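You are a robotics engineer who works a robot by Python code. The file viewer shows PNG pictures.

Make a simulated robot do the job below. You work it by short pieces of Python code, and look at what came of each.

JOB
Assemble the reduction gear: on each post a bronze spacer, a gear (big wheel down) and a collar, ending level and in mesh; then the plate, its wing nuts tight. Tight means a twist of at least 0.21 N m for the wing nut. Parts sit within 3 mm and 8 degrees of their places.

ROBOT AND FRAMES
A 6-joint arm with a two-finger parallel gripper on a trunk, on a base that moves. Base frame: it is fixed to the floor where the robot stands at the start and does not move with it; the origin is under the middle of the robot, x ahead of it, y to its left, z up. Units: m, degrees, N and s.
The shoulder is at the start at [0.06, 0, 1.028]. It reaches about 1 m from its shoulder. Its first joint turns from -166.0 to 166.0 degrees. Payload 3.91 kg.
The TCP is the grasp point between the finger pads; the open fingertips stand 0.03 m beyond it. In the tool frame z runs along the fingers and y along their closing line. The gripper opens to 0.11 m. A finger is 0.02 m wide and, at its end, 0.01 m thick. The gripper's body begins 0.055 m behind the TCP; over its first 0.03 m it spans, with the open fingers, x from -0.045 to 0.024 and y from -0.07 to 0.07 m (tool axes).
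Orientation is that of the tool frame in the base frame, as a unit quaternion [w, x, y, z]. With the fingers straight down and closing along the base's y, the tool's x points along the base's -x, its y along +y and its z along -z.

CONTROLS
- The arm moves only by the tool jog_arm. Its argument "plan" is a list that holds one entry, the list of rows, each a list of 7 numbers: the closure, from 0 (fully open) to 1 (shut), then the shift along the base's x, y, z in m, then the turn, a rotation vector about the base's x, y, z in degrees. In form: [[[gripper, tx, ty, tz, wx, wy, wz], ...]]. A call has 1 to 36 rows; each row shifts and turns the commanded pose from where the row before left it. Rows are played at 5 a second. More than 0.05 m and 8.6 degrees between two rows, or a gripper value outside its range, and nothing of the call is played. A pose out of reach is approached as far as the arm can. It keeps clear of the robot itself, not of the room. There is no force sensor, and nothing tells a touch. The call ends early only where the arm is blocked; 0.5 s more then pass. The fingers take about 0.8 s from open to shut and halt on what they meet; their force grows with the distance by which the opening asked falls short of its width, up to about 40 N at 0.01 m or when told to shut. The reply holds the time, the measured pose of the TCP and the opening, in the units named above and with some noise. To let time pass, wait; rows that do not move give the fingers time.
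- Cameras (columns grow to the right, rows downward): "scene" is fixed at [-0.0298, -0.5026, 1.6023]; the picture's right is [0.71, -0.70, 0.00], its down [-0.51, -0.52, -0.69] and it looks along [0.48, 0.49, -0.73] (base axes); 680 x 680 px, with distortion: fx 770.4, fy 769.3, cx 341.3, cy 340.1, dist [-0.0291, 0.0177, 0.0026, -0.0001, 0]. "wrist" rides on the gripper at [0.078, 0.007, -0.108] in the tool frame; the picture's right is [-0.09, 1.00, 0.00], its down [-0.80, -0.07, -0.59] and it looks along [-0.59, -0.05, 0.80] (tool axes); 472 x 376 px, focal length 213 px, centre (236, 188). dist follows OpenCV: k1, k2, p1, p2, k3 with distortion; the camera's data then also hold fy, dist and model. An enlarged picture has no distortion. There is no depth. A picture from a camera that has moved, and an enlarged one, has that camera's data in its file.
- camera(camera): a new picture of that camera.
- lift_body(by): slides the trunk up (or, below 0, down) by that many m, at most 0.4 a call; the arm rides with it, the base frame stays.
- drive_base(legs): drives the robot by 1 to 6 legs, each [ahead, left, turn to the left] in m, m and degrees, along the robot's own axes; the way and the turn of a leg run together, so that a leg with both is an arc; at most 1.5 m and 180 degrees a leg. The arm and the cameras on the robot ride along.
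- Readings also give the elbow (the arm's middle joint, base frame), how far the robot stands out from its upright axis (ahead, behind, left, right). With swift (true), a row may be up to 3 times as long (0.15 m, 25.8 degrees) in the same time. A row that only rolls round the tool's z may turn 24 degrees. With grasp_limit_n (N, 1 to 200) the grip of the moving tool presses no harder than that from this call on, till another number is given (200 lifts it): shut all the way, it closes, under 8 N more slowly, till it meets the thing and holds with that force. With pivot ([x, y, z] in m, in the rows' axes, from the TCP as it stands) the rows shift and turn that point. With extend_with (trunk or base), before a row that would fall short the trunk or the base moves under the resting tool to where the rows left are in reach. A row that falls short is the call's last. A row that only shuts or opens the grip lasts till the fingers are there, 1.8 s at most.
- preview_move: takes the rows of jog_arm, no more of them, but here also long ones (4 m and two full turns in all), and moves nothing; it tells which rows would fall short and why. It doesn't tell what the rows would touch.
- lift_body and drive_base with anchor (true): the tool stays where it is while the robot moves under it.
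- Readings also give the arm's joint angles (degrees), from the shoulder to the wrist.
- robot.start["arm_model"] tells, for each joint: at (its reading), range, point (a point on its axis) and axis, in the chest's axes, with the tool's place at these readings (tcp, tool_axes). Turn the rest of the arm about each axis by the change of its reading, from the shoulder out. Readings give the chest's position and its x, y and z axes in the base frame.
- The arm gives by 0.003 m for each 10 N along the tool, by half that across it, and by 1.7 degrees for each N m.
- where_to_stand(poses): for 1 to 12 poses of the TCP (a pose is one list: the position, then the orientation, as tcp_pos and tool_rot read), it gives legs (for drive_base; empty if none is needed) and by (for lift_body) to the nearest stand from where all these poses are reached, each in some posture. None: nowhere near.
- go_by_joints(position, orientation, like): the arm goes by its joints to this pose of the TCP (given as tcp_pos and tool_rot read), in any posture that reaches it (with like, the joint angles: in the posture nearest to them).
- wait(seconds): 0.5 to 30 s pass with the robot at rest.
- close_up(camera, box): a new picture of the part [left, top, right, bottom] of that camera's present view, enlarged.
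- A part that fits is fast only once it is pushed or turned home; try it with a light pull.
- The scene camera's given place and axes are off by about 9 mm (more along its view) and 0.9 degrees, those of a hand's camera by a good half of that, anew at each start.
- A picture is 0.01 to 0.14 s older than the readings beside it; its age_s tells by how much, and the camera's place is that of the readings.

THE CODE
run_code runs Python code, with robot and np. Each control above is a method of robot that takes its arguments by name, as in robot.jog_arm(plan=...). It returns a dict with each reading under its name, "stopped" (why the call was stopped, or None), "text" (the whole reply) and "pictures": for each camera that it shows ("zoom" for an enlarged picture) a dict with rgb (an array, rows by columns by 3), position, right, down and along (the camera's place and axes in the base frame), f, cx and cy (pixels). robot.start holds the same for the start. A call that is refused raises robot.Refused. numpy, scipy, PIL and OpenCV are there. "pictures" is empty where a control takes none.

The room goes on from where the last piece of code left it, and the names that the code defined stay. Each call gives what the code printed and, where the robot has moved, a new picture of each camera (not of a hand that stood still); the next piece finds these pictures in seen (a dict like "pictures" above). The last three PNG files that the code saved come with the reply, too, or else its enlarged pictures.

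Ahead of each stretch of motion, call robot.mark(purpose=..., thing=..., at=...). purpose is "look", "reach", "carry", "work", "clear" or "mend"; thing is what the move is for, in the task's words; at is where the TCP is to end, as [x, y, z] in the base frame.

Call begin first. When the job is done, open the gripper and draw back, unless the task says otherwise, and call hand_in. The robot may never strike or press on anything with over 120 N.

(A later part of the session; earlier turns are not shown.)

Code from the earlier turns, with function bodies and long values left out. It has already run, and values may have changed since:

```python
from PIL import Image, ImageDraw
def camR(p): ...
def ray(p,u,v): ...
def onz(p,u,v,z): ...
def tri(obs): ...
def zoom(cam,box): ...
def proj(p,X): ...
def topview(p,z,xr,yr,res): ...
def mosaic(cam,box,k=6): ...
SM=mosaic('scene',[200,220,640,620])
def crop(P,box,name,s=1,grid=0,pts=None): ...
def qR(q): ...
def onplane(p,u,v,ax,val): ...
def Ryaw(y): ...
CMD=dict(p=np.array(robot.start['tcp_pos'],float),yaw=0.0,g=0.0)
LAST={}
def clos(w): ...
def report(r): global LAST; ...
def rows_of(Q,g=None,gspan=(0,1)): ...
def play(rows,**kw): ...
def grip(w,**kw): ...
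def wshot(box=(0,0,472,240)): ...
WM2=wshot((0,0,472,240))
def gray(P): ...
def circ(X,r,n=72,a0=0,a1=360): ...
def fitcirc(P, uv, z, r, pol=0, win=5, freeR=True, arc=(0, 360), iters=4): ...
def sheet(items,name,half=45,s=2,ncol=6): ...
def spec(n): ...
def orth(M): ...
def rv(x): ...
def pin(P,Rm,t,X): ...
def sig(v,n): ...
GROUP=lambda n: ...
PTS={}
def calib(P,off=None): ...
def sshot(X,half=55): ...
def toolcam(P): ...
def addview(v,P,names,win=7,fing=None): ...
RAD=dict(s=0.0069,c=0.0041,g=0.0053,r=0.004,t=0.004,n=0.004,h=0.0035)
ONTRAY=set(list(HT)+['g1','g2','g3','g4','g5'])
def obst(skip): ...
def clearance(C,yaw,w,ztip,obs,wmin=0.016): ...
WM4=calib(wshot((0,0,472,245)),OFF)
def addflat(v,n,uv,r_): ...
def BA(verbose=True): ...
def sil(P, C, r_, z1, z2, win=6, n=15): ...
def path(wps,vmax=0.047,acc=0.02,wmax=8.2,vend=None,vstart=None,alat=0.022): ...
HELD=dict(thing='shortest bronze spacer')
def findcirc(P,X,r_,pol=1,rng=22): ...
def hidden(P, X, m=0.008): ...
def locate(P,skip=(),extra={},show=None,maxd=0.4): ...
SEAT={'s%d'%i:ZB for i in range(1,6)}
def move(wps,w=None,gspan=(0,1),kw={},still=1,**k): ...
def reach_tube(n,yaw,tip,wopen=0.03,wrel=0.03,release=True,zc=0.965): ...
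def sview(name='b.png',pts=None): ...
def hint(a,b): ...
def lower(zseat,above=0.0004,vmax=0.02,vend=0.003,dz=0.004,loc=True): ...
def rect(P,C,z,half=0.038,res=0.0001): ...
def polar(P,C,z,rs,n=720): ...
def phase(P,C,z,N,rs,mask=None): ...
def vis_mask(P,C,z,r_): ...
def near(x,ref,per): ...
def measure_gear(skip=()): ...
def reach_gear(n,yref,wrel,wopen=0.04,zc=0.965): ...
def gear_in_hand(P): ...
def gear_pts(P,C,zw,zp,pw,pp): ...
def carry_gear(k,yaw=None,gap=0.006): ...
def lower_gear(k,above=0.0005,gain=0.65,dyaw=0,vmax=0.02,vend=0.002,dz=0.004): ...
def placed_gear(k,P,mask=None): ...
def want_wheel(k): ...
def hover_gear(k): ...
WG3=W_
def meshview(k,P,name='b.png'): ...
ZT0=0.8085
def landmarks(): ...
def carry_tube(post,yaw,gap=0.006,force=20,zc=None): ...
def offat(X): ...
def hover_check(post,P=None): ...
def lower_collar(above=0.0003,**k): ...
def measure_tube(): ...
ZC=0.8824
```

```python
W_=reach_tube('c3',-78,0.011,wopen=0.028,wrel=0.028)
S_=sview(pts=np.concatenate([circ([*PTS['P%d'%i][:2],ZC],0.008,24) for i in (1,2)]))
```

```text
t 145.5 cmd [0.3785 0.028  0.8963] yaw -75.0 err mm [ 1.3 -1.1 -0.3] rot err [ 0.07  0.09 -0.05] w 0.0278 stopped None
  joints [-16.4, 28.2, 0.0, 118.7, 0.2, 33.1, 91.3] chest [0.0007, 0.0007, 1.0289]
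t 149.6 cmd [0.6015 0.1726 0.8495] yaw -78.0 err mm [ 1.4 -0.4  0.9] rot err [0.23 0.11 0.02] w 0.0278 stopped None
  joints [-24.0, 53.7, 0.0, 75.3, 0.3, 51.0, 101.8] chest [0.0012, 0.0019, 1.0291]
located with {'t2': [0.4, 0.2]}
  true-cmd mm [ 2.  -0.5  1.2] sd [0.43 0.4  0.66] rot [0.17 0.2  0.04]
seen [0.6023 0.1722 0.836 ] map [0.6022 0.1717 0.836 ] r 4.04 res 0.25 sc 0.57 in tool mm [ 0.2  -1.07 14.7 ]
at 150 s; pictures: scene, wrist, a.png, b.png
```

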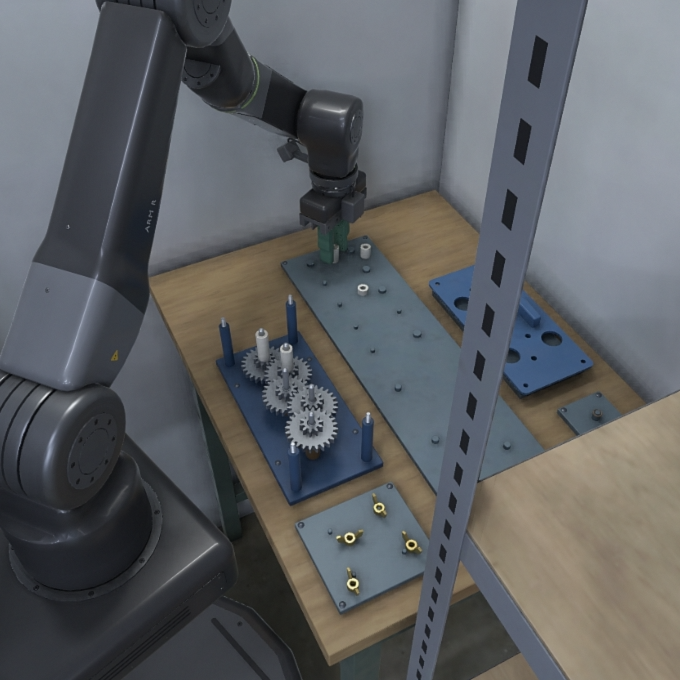

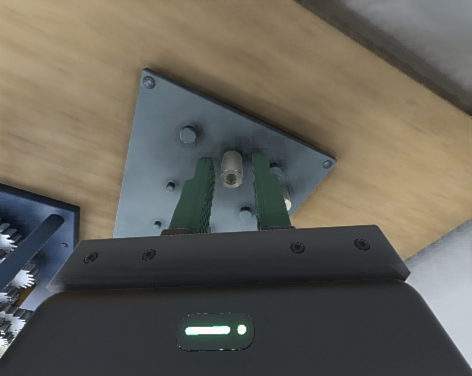

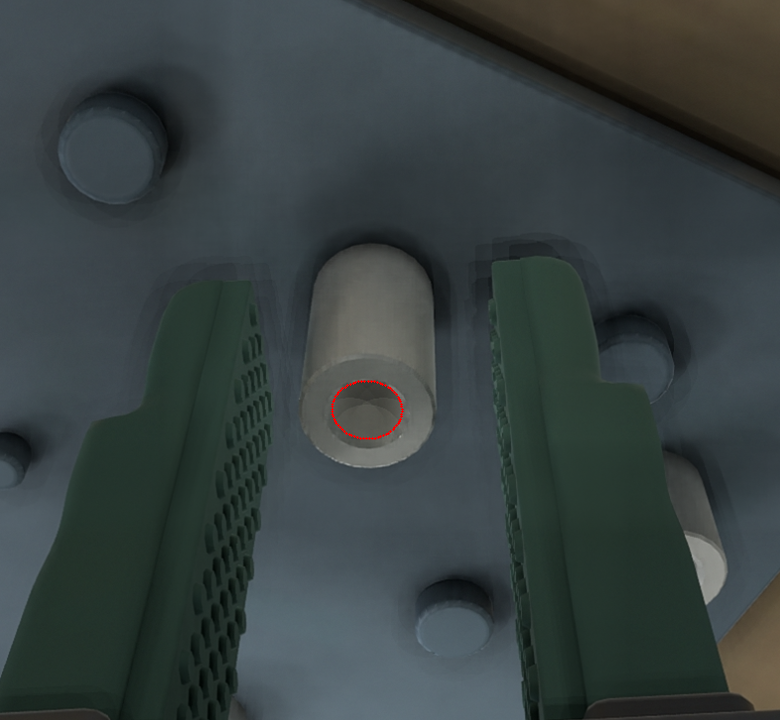

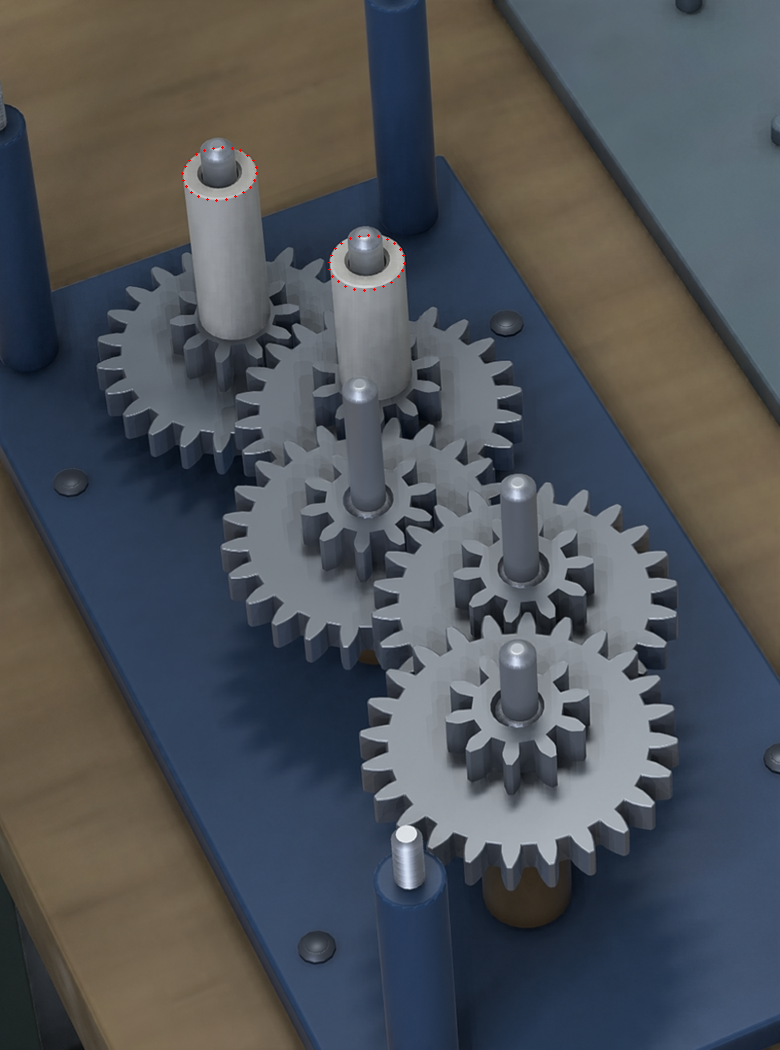

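```python
W_=carry_tube('P3',-78)
```

```text
t 150.7 cmd [0.6015 0.1726 0.8495] yaw -78.0 err mm [ 1.6 -0.4 -0.6] rot err [0.04 0.41 0.02] w 0.0152 stopped None
  joints [-24.0, 53.9, 0.0, 75.1, 0.2, 51.3, 101.9] chest [0.0013, 0.0019, 1.0291]
located with {'t2': [0.3, 0.7]}
  true-cmd mm [ 2.32 -1.33  0.31] sd [0.64 0.63 1.13] rot [-0.01  0.36  0.05]
seen [0.6034 0.1727 0.836 ] map [0.6022 0.1717 0.836 ] r 4.05 res 0.03 sc 0.61 in tool mm [ 1.45  0.   13.81]
t 154.7 cmd [ 0.3501 -0.0058  0.9383] yaw -78.0 err mm [ 1.  -1.1 -0.4] rot err [-0.03  0.32  0.09] w 0.0152 stopped None
  joints [-11.5, 18.8, 0.0, 121.1, 0.1, 40.2, 89.4] chest [-0.0001, -0.0004, 1.0268]
located with {'r1': [0.6, -1.0], 'r2': [1.6, -0.0], 'r4': [-0.5, 1.3], 'n1': [-0.5, -1.1], 'n2': [-0.4, 1.0], 'B': [-0.3, 0.2]}
  true-cmd mm [ 0.93 -1.58  0.15] sd [0.25 0.16 0.26] rot [-0.01  0.22 -0.  ]
in hand now [ 1.46  0.01 13.81] was [ 1.45  0.   13.81] res 0.25 sc 0.50
post - part bottom mm [-0.07  0.69 -5.65] true-cmd-mean [ 0.23 -0.68 -0.35]
at 155 s; pictures: scene, wrist, a.png, c.png
```

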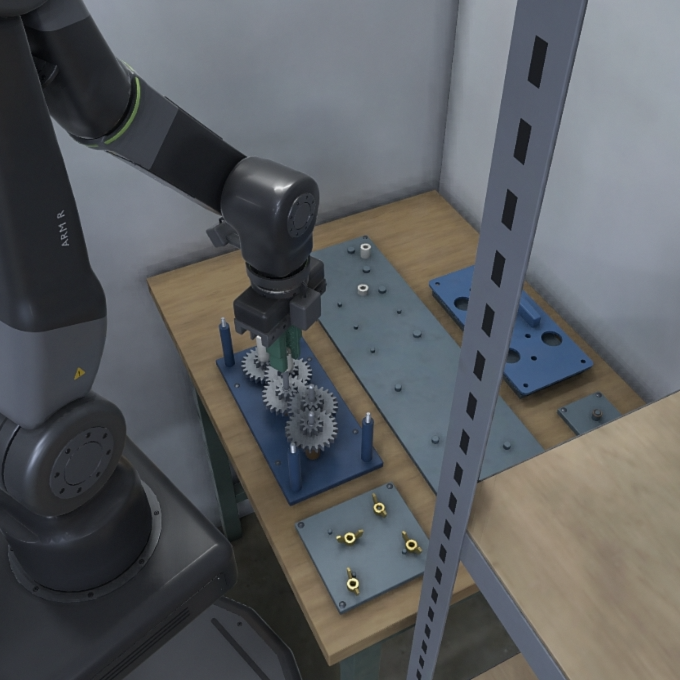

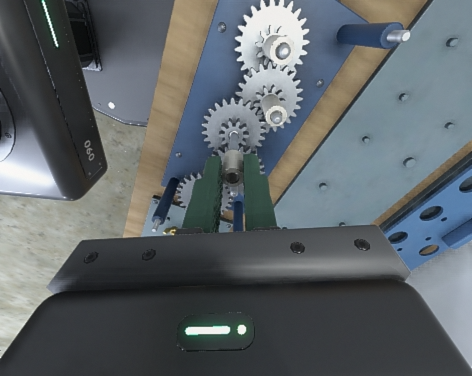

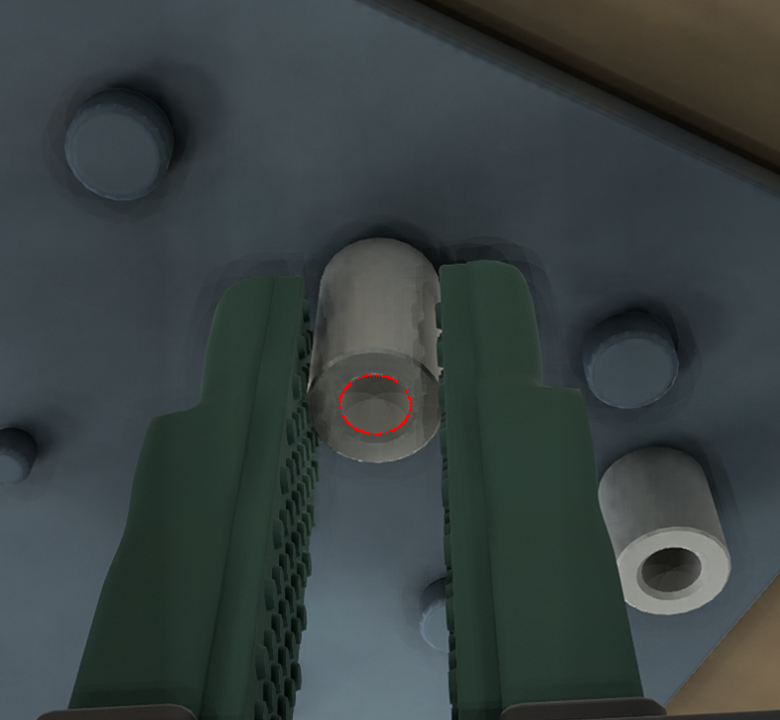

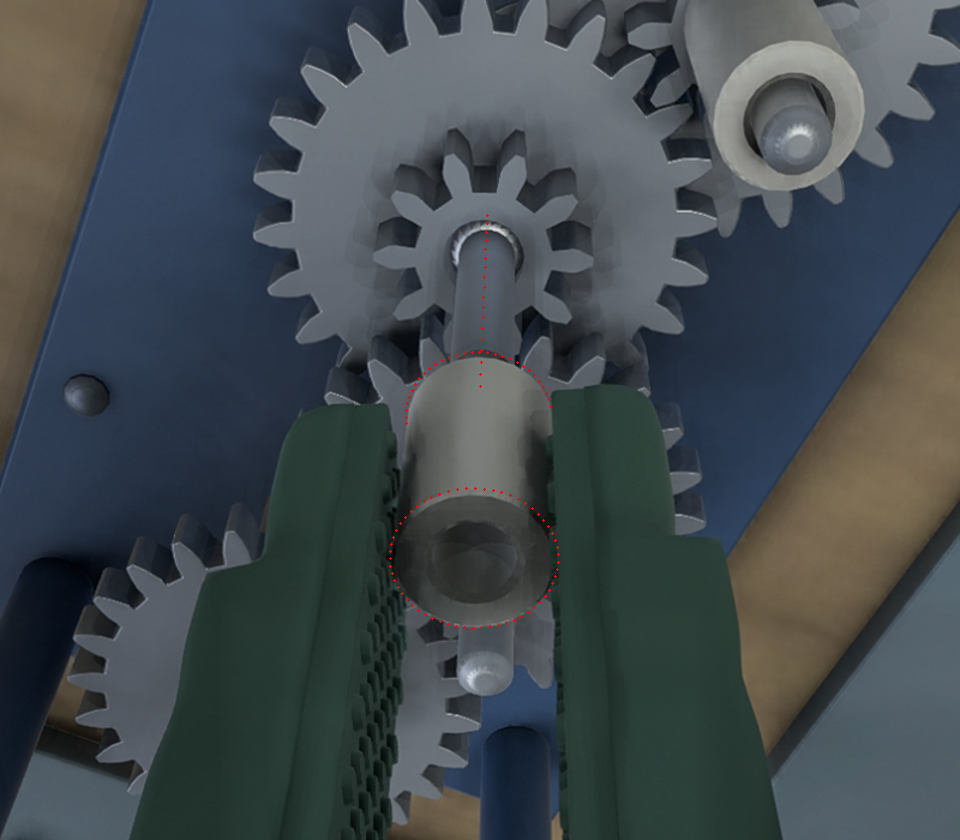

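```python
HELD['bot'][0]-=0.0005;B=W_['p']+W_['R']@HELD['bot'];HELD['d']=PTS['P3']-B;HELD['B']=B
W_=lower_collar(dz=0.005,above=0.0004)
```

```text
t 156.6 cmd [ 0.35   -0.0048  0.8962] yaw -78.0 err mm [ 0.8 -1.4  1.9] rot err [-0.03  0.32  0.09] w 0.0152 stopped None
  joints [-11.7, 25.8, 0.0, 123.3, 0.2, 31.1, 89.5] chest [0.0001, -0.0004, 1.0268]
located with {'r2': [2.3, -0.4], 'r4': [0.1, -0.1], 'n2': [-0.8, -0.1], 'B': [-0.6, 0.1]}
  true-cmd mm [ 0.71 -1.22  1.23] sd [0.25 0.14 0.22] rot [-0.01  0.25  0.06]
bottom [ 0.3504 -0.0051  0.8561] over seat mm 1.34
at 157 s; pictures: scene, wrist, a.png
```

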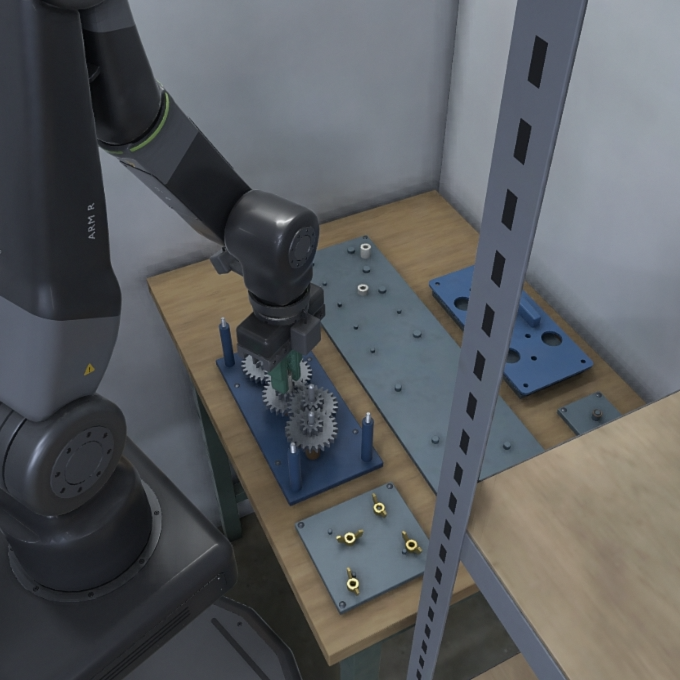

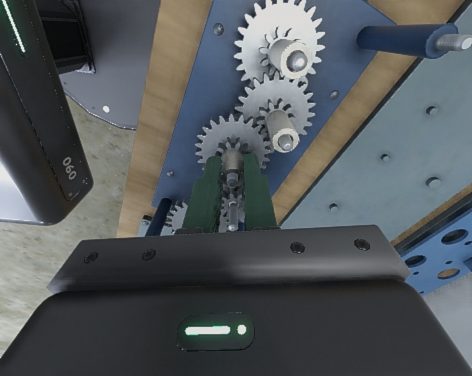

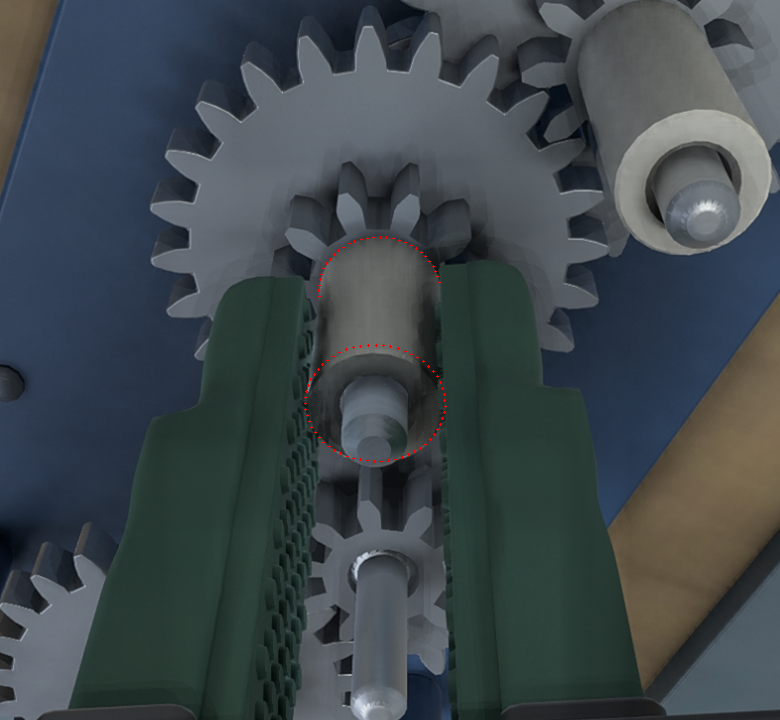

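```python
W_=reach_tube('c4',-75,0.006,wopen=0.028,wrel=0.028)
S_=sview(pts=np.concatenate([circ([*PTS['P%d'%i][:2],ZC],0.008,24) for i in (1,2,3)]))
```

```text
t 157.4 cmd [ 0.35   -0.0048  0.8962] yaw -78.0 err mm [ 1.2 -1.2  1.6] rot err [-0.03  0.32  0.09] w 0.028 stopped None
  joints [-11.7, 25.9, 0.0, 123.3, 0.2, 31.1, 89.5] chest [-0.0, -0.0004, 1.0268]
t 161.7 cmd [0.6455 0.1457 0.8445] yaw -75.0 err mm [-0.6  0.3 -0.7] rot err [0.16 0.02 0.27] w 0.028 stopped None
  joints [-20.1, 57.3, 0.0, 68.5, 0.1, 54.0, 94.9] chest [0.0011, 0.0009, 1.0279]
located with {'c5': [-0.2, 0.2], 't2': [0.1, 0.1]}
  true-cmd mm [-0.89 -0.22  1.02] sd [0.15 0.24 0.31] rot [0.08 0.02 0.26]
seen [0.6463 0.145  0.827 ] map [0.6462 0.1448 0.827 ] r 4.04 res 0.13 sc 0.77 in tool mm [-0.86  1.54 18.52]
at 162 s; pictures: scene, wrist, a.png, b.png
```

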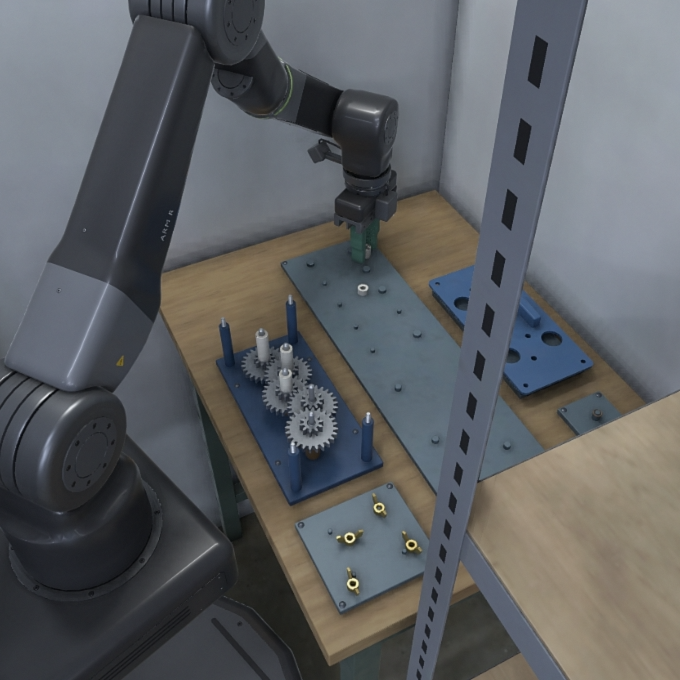

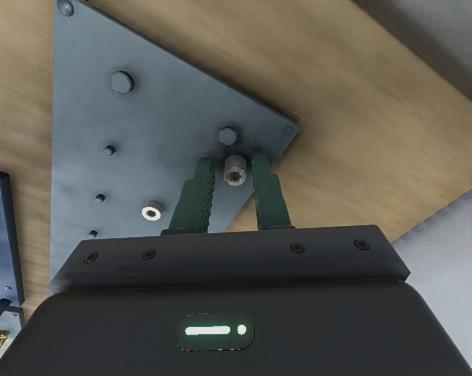

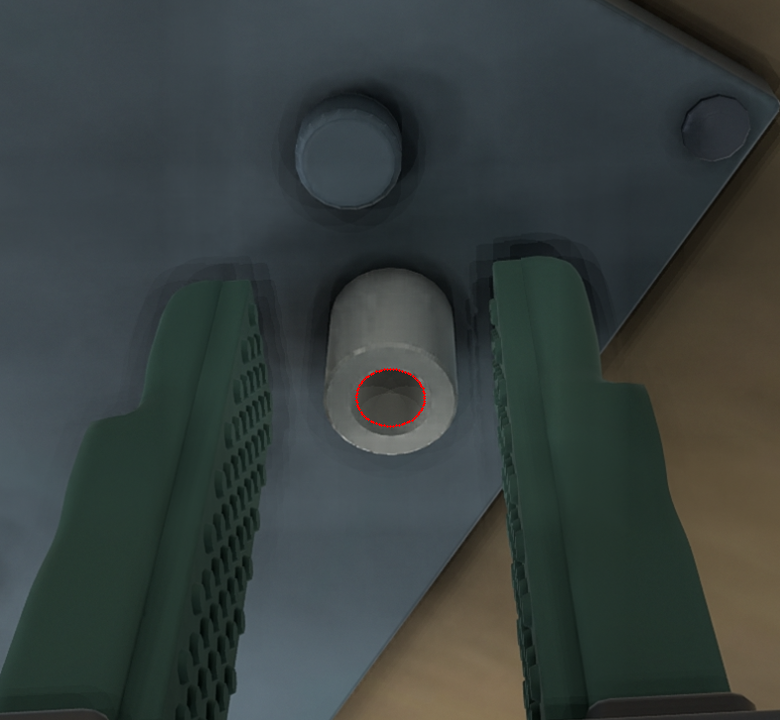

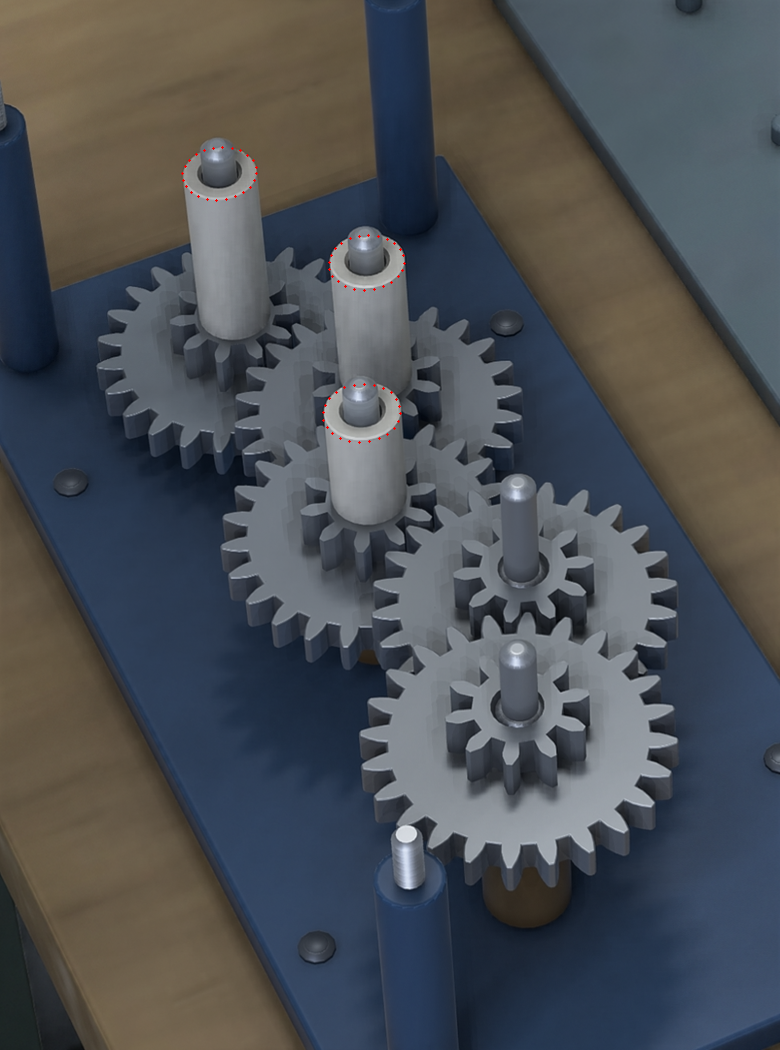

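```python
def close_centred(force,gain=0.8,thr=0.0008):
    t=HELD['tool'].copy();t[2]=0
    if np.linalg.norm(t)>thr:
        d=Ryaw(CMD['yaw'])@t*gain
        return play([[1.0,float(d[0]),float(d[1]),0,0,0,0],[1.0,0,0,0,0,0,0],[1.0,0,0,0,0,0,0],[1.0,0,0,0,0,0,0]],grasp_limit_n=force)
    return grip(0,grasp_limit_n=force)
def carry_tube(post,yaw,gap=0.006,force=20,zc=None):
    n=HELD['n'];h=PTS[n][2]-ZT0
    close_centred(force);measure_tube();ONTRAY.discard(n)
    assert 0.014<LAST['width']<0.0165
    t=HELD['tool'].copy();t[1]=0;t[2]+=h;HELD['bot']=t
    X=PTS[post]+[0,0,gap];T=X-Ryaw(yaw)@t;C=T-offat(T);p0=CMD['p'].copy()
    robot.mark(purpose='carry',thing=HELD['thing'],at=[T[0],T[1],SEAT[n]+t[2]])
    zc=zc or 0.925+t[2]
    move([((p0[0],p0[1],zc),CMD['yaw'],(0.07,0.06)),((C[0],C[1],zc+0.003),yaw,(0.03,0.015)),(C,yaw)],vend=0.006)
    return hover_check(post)
W_=carry_tube('P4',-95)
```

```text
t 162.9 cmd [0.6469 0.1453 0.8445] yaw -75.0 err mm [-0.6  0.2  2.6] rot err [-0.11  0.23  0.27] w 0.0148 stopped None
  joints [-20.0, 57.5, 0.0, 67.9, 0.0, 54.7, 94.8] chest [0.0012, 0.0009, 1.0279]
located with {'c5': [-0.7, 0.2], 't1': [2.1, 0.2], 't2': [-0.2, -0.7]}
  true-cmd mm [-0.68 -1.03  1.47] sd [0.16 0.18 0.23] rot [-0.13  0.23  0.23]
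seen [0.6459 0.1447 0.827 ] map [0.6462 0.1448 0.827 ] r 4.08 res 0.24 sc 0.55 in tool mm [ 0.48 -0.07 18.97]
t 167.0 cmd [ 0.3551 -0.0469  0.9345] yaw -95.0 err mm [ 2.  -0.7  1. ] rot err [0.   0.   0.06] w 0.0147 stopped None
  joints [-3.3, 20.0, 0.0, 120.1, 0.0, 40.0, 98.3] chest [0.0011, 0.0004, 1.0281]
located with {'r4': [-0.5, 1.1], 'D': [-0.0, -0.0]}
  true-cmd mm [ 1.02 -2.05  1.56] sd [0.44 0.59 0.63] rot [-0.09  0.09  0.07]
in hand now [ 0.55 -0.08 18.97] was [ 0.48 -0.07 18.97] res 0.25 sc 0.67
post - part bottom mm [-0.26  1.14 -7.05] true-cmd-mean [ 0.32 -1.15  1.06]
at 167 s; pictures: scene, wrist, a.png, c.png
```

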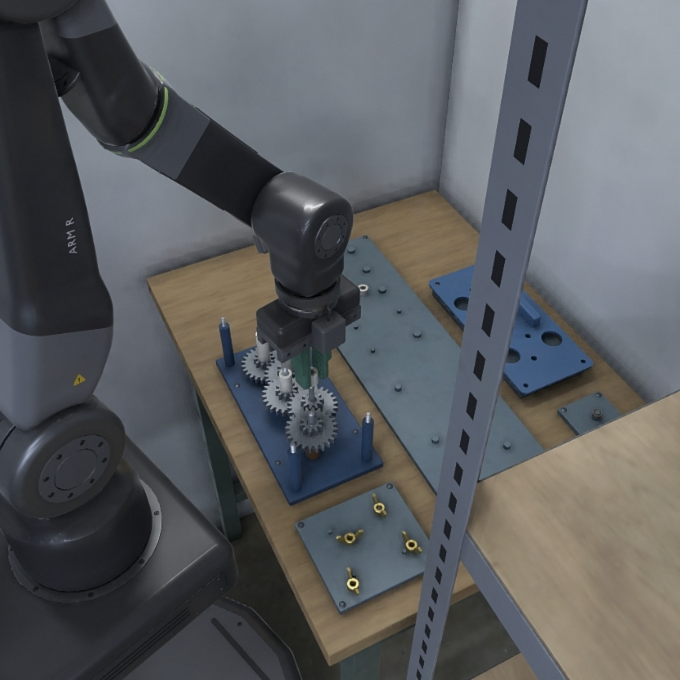

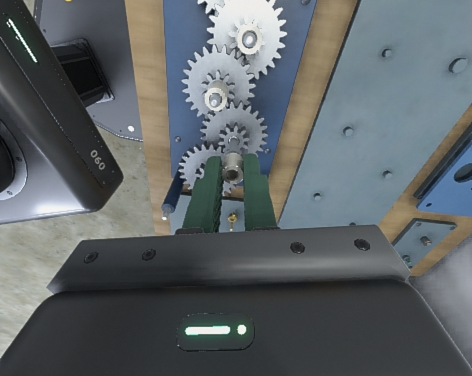

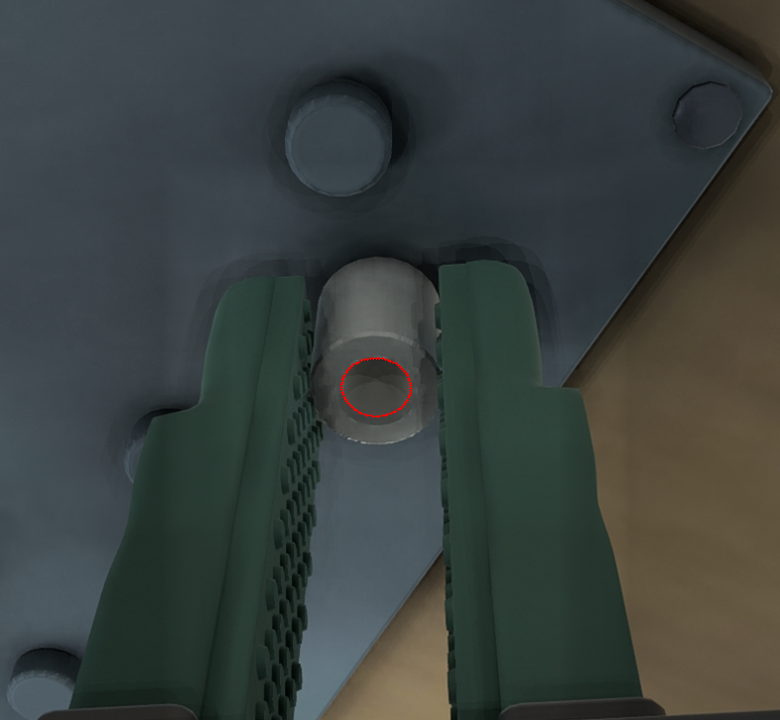

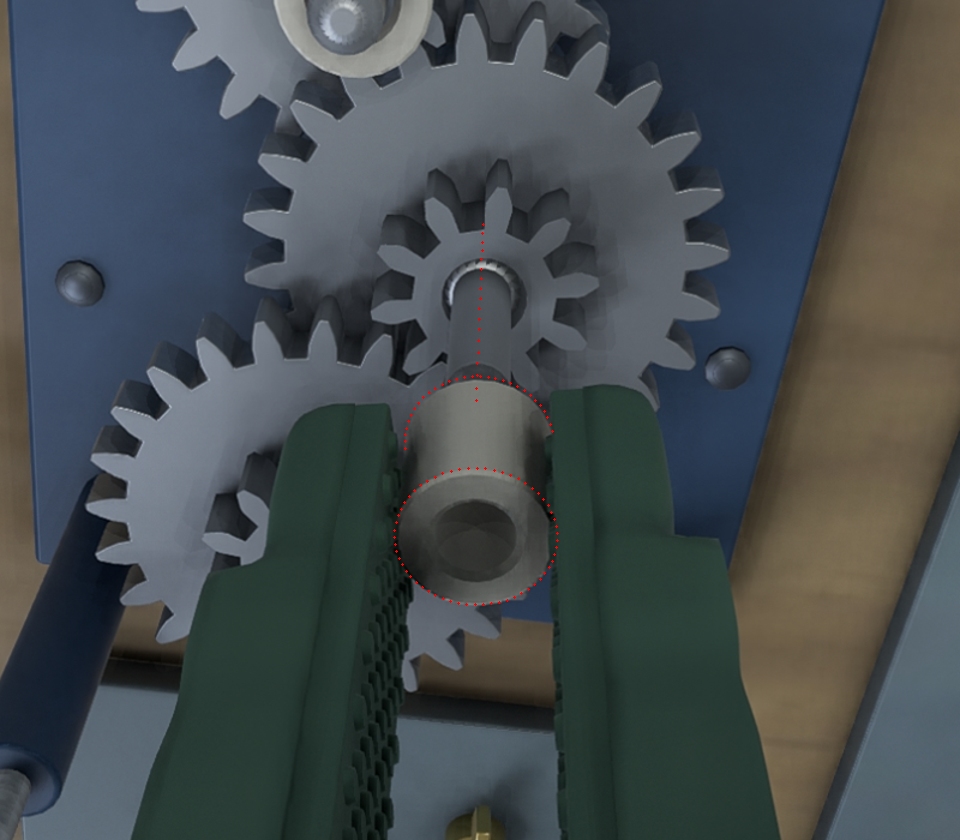

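```python
W_=lower_collar(dz=0.005,above=0.0002)
```

```text
t 168.7 cmd [ 0.355  -0.0462  0.9003] yaw -95.0 err mm [ 1.8 -1.3  0.4] rot err [0.   0.   0.06] w 0.0147 stopped None
  joints [-3.5, 25.7, 0.0, 121.8, 0.0, 32.6, 98.4] chest [0.0011, 0.0003, 1.0281]
located with {'r4': [-0.4, 0.5]}
  true-cmd mm [ 1.2  -1.63  0.75] sd [0.46 0.45 0.75] rot [-0.06  0.1   0.12]
bottom [ 0.3562 -0.0473  0.8636] over seat mm -0.19
at 169 s; pictures: scene, wrist, a.png
```

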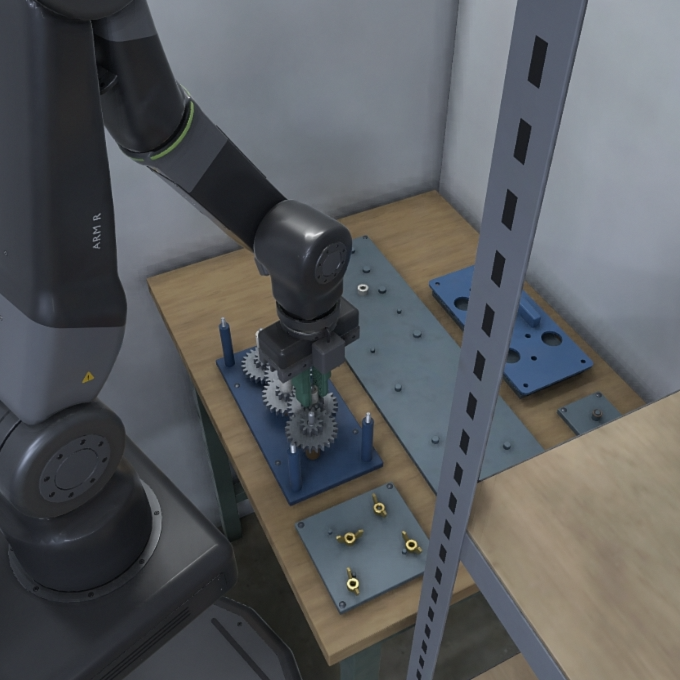

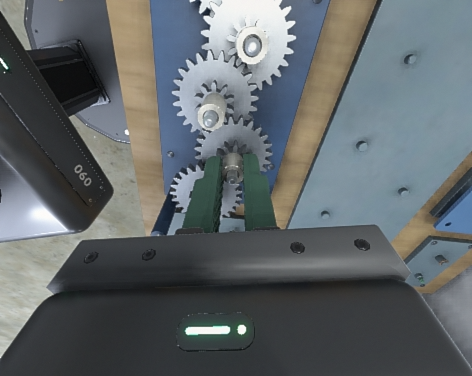

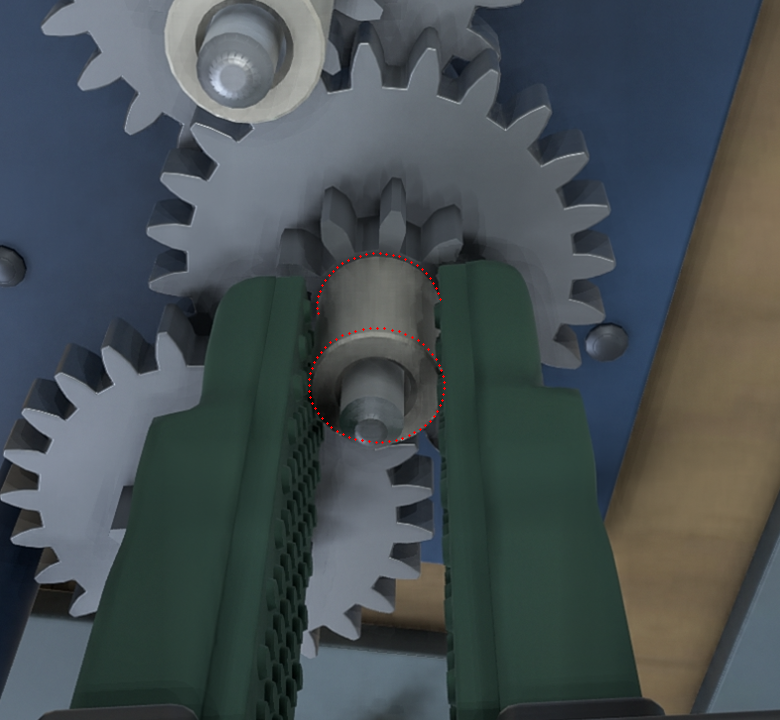

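```python
W_=reach_tube('c5',-62,0.002,wopen=0.028,wrel=0.028)
S_=sview(pts=np.concatenate([circ([*PTS['P%d'%i][:2],ZC],0.008,24) for i in (1,2,3,4)]))
```

```text
t 169.5 cmd [ 0.355  -0.0462  0.9003] yaw -95.0 err mm [ 3.  -0.9  1.3] rot err [0.01 0.16 0.06] w 0.0278 stopped None
  joints [-3.4, 25.8, 0.0, 121.6, 0.0, 32.6, 98.4] chest [0.0012, 0.0004, 1.0281]
t 173.2 cmd [0.5817 0.0882 0.8405] yaw -62.0 err mm [ 2.4 -1.9 -0.2] rot err [ 0.06  0.1  -0.26] w 0.0278 stopped None
  joints [-16.5, 51.3, 0.0, 83.3, 0.2, 45.4, 78.6] chest [0.0008, 0.0007, 1.0273]
located with {'r2': [-0.5, 0.1]}
  true-cmd mm [ 0.84 -1.84  0.64] sd [0.68 0.6  0.77] rot [ 0.01  0.04 -0.31]
seen [0.5819 0.0873 0.8179] map [0.5824 0.0873 0.8179] r 3.98 res 0.23 sc 0.60 in tool mm [ 1.14 -0.14 23.28]
at 173 s; pictures: scene, wrist, a.png, b.png
```

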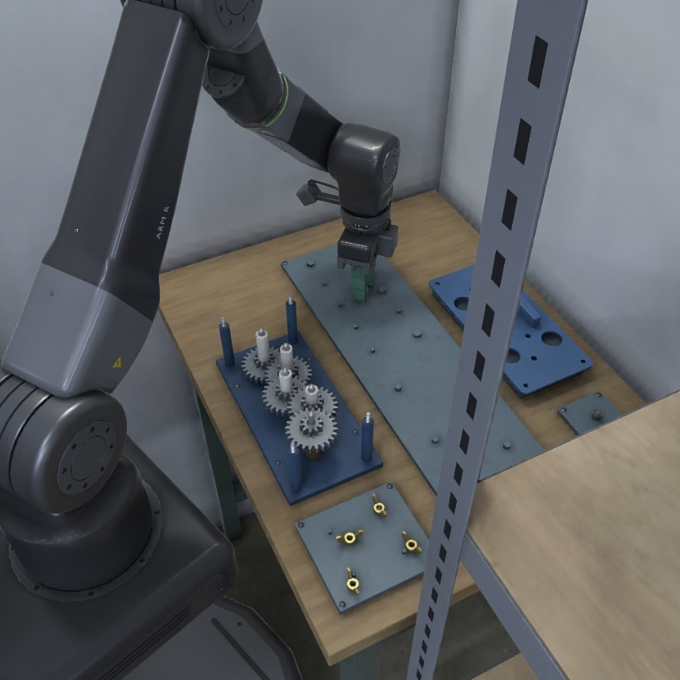

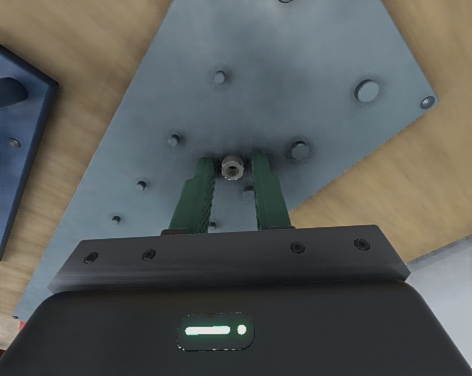

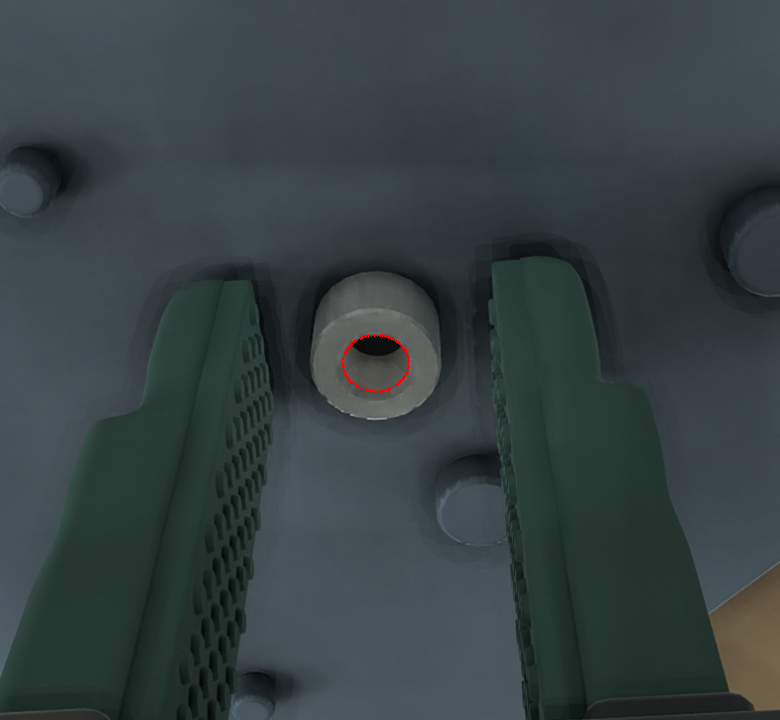

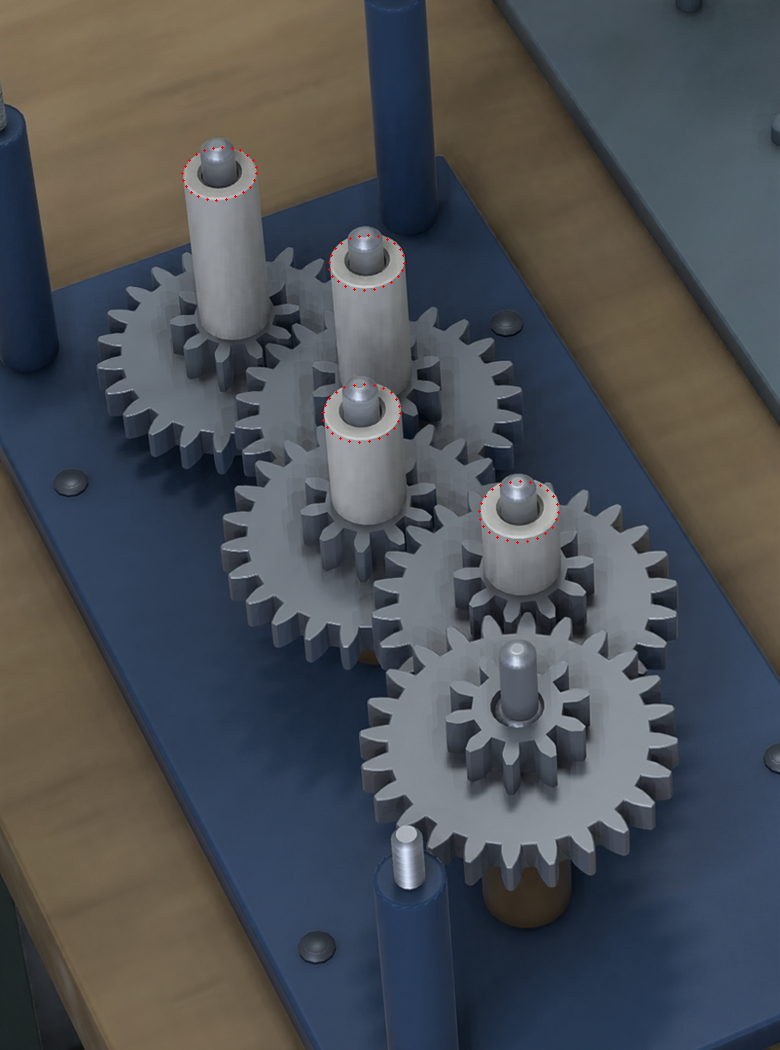

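```python
def offat(X): return np.array([0.0009,-0.0012,0.0006])
W_=carry_tube('P5',-88)
```

```text
t 175.0 cmd [0.5812 0.0889 0.8405] yaw -62.0 err mm [ 1.4 -1.1  1.7] rot err [-0.02  0.41  0.25] w 0.015 stopped None
  joints [-16.6, 51.2, 0.0, 83.4, 0.1, 45.6, 78.2] chest [0.0008, 0.0007, 1.0273]
located with {'t2': [-0.3, -0.2]}
  true-cmd mm [ 1.01 -1.23  1.34] sd [0.6  0.24 0.65] rot [0.01 0.34 0.27]
seen [0.5825 0.0867 0.8179] map [0.5824 0.0873 0.8179] r 4.07 res 0.20 sc 0.64 in tool mm [-1.07 -0.04 23.98]
t 178.7 cmd [ 0.3261 -0.076   0.9302] yaw -88.0 err mm [ 0.4 -1.7  1.3] rot err [-0.08 -0.08  0.11] w 0.015 stopped None
  joints [2.8, 18.5, 0.0, 123.7, 0.1, 37.8, 84.9] chest [-0.0004, -0.0011, 1.0285]
located with {'r3': [-0.2, -0.4], 'r4': [0.6, 0.7], 'D': [-0.1, -0.0]}
  true-cmd mm [ 0.47 -2.01  1.19] sd [0.2  0.29 0.37] rot [0.01 0.05 0.4 ]
in hand now [-1.03 -0.05 23.98] was [-1.07 -0.04 23.98] res 0.12 sc 0.69
post - part bottom mm [ 0.45  0.76 -6.59] true-cmd-mean [-0.43 -0.81  0.59]
at 179 s; pictures: scene, wrist, a.png, c.png
```

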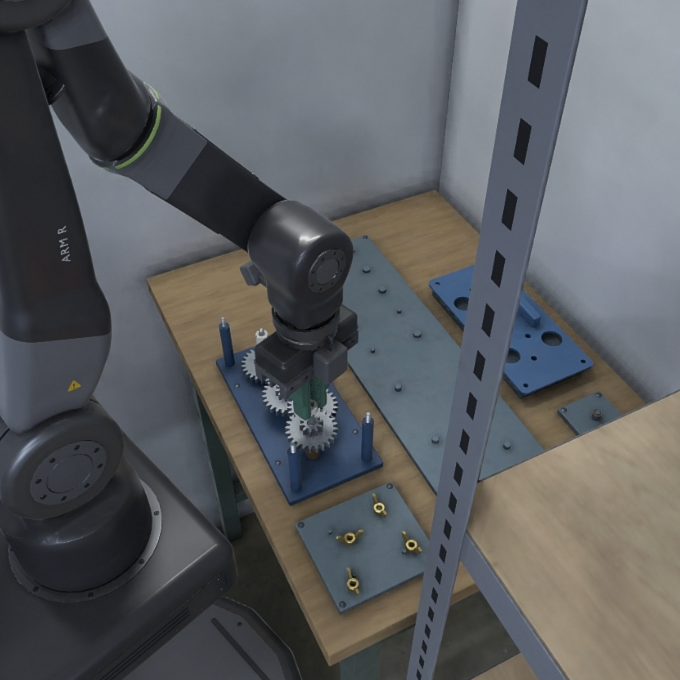

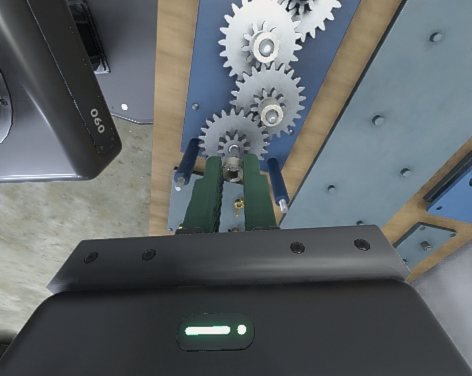

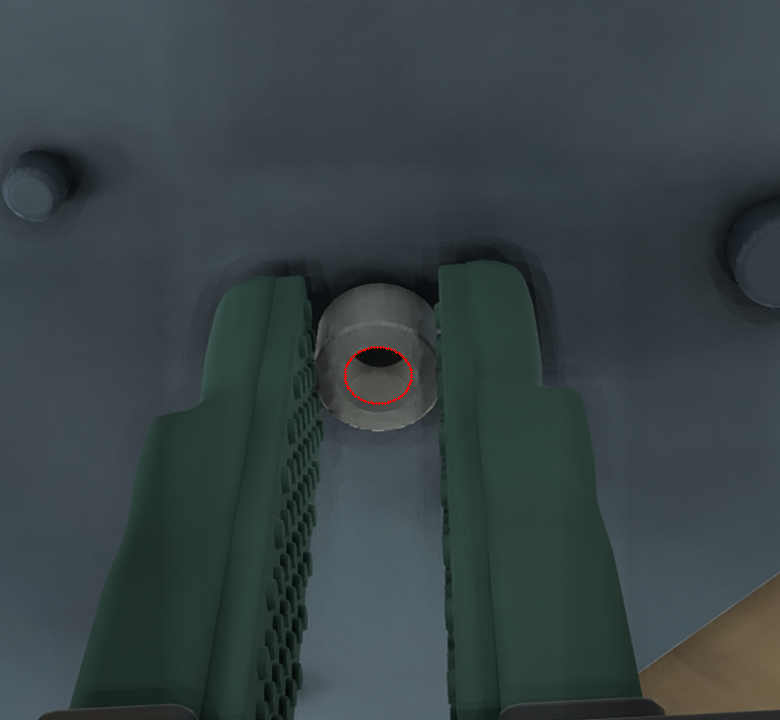

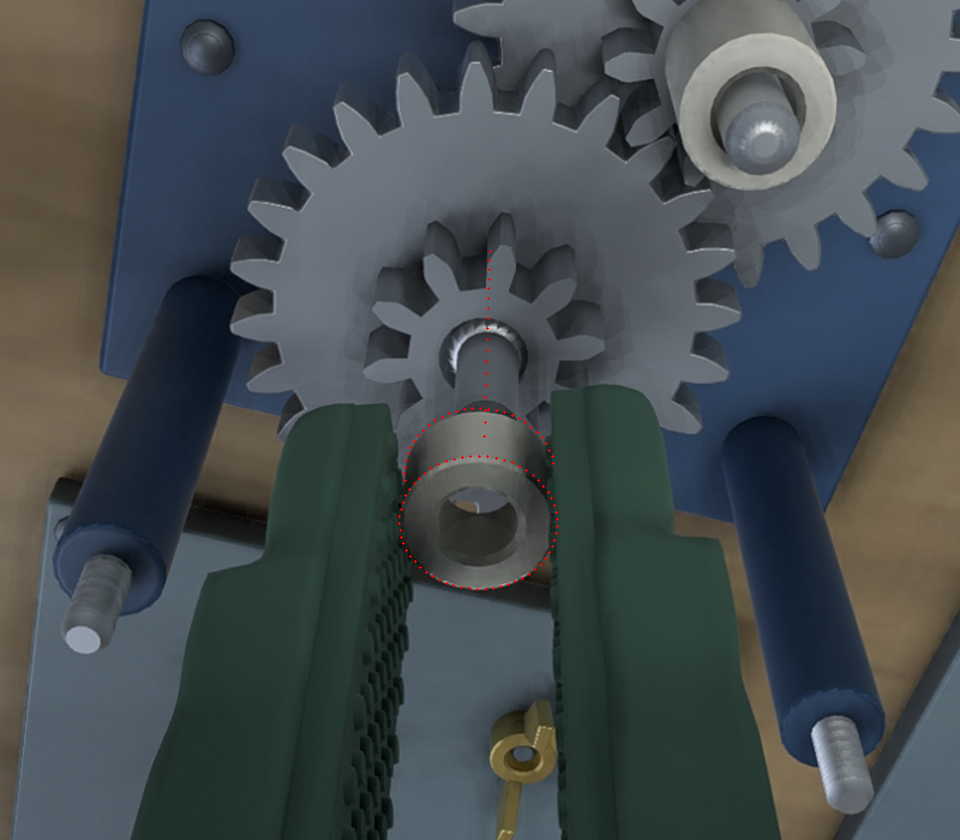

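```python
WC5=W_
W_=lower_collar(dz=0.005,above=0.0002)
ZH=PTS['h1'][2]
def rectbox(P,z,xr,yr,res): return topview(P,z,xr,yr,res)
ims=[rectbox(P,ZH,(0.56,0.80),(-0.28,0.06),0.0006) for P in (SM,WG3,WM4,WM2)]
Image.fromarray(np.vstack([np.hstack(ims[:2]),np.hstack(ims[2:])])).save('b.png')
```

```text
t 180.2 cmd [ 0.3264 -0.0756  0.9054] yaw -88.0 err mm [ 1.2 -2.3  0. ] rot err [-0.08  0.08  0.11] w 0.015 stopped None
  joints [2.5, 23.1, 0.0, 125.0, 0.1, 32.0, 85.2] chest [-0.0005, -0.0011, 1.0285]
located with {'r3': [0.4, -1.4], 'r4': [0.3, 0.2], 'D': [-0.3, 0.2]}
  true-cmd mm [ 1.07 -1.66  0.44] sd [0.18 0.29 0.33] rot [0.04 0.03 0.37]
bottom [ 0.3275 -0.0782  0.8725] over seat mm -0.32
at 180 s; pictures: scene, wrist, a.png, b.png
```

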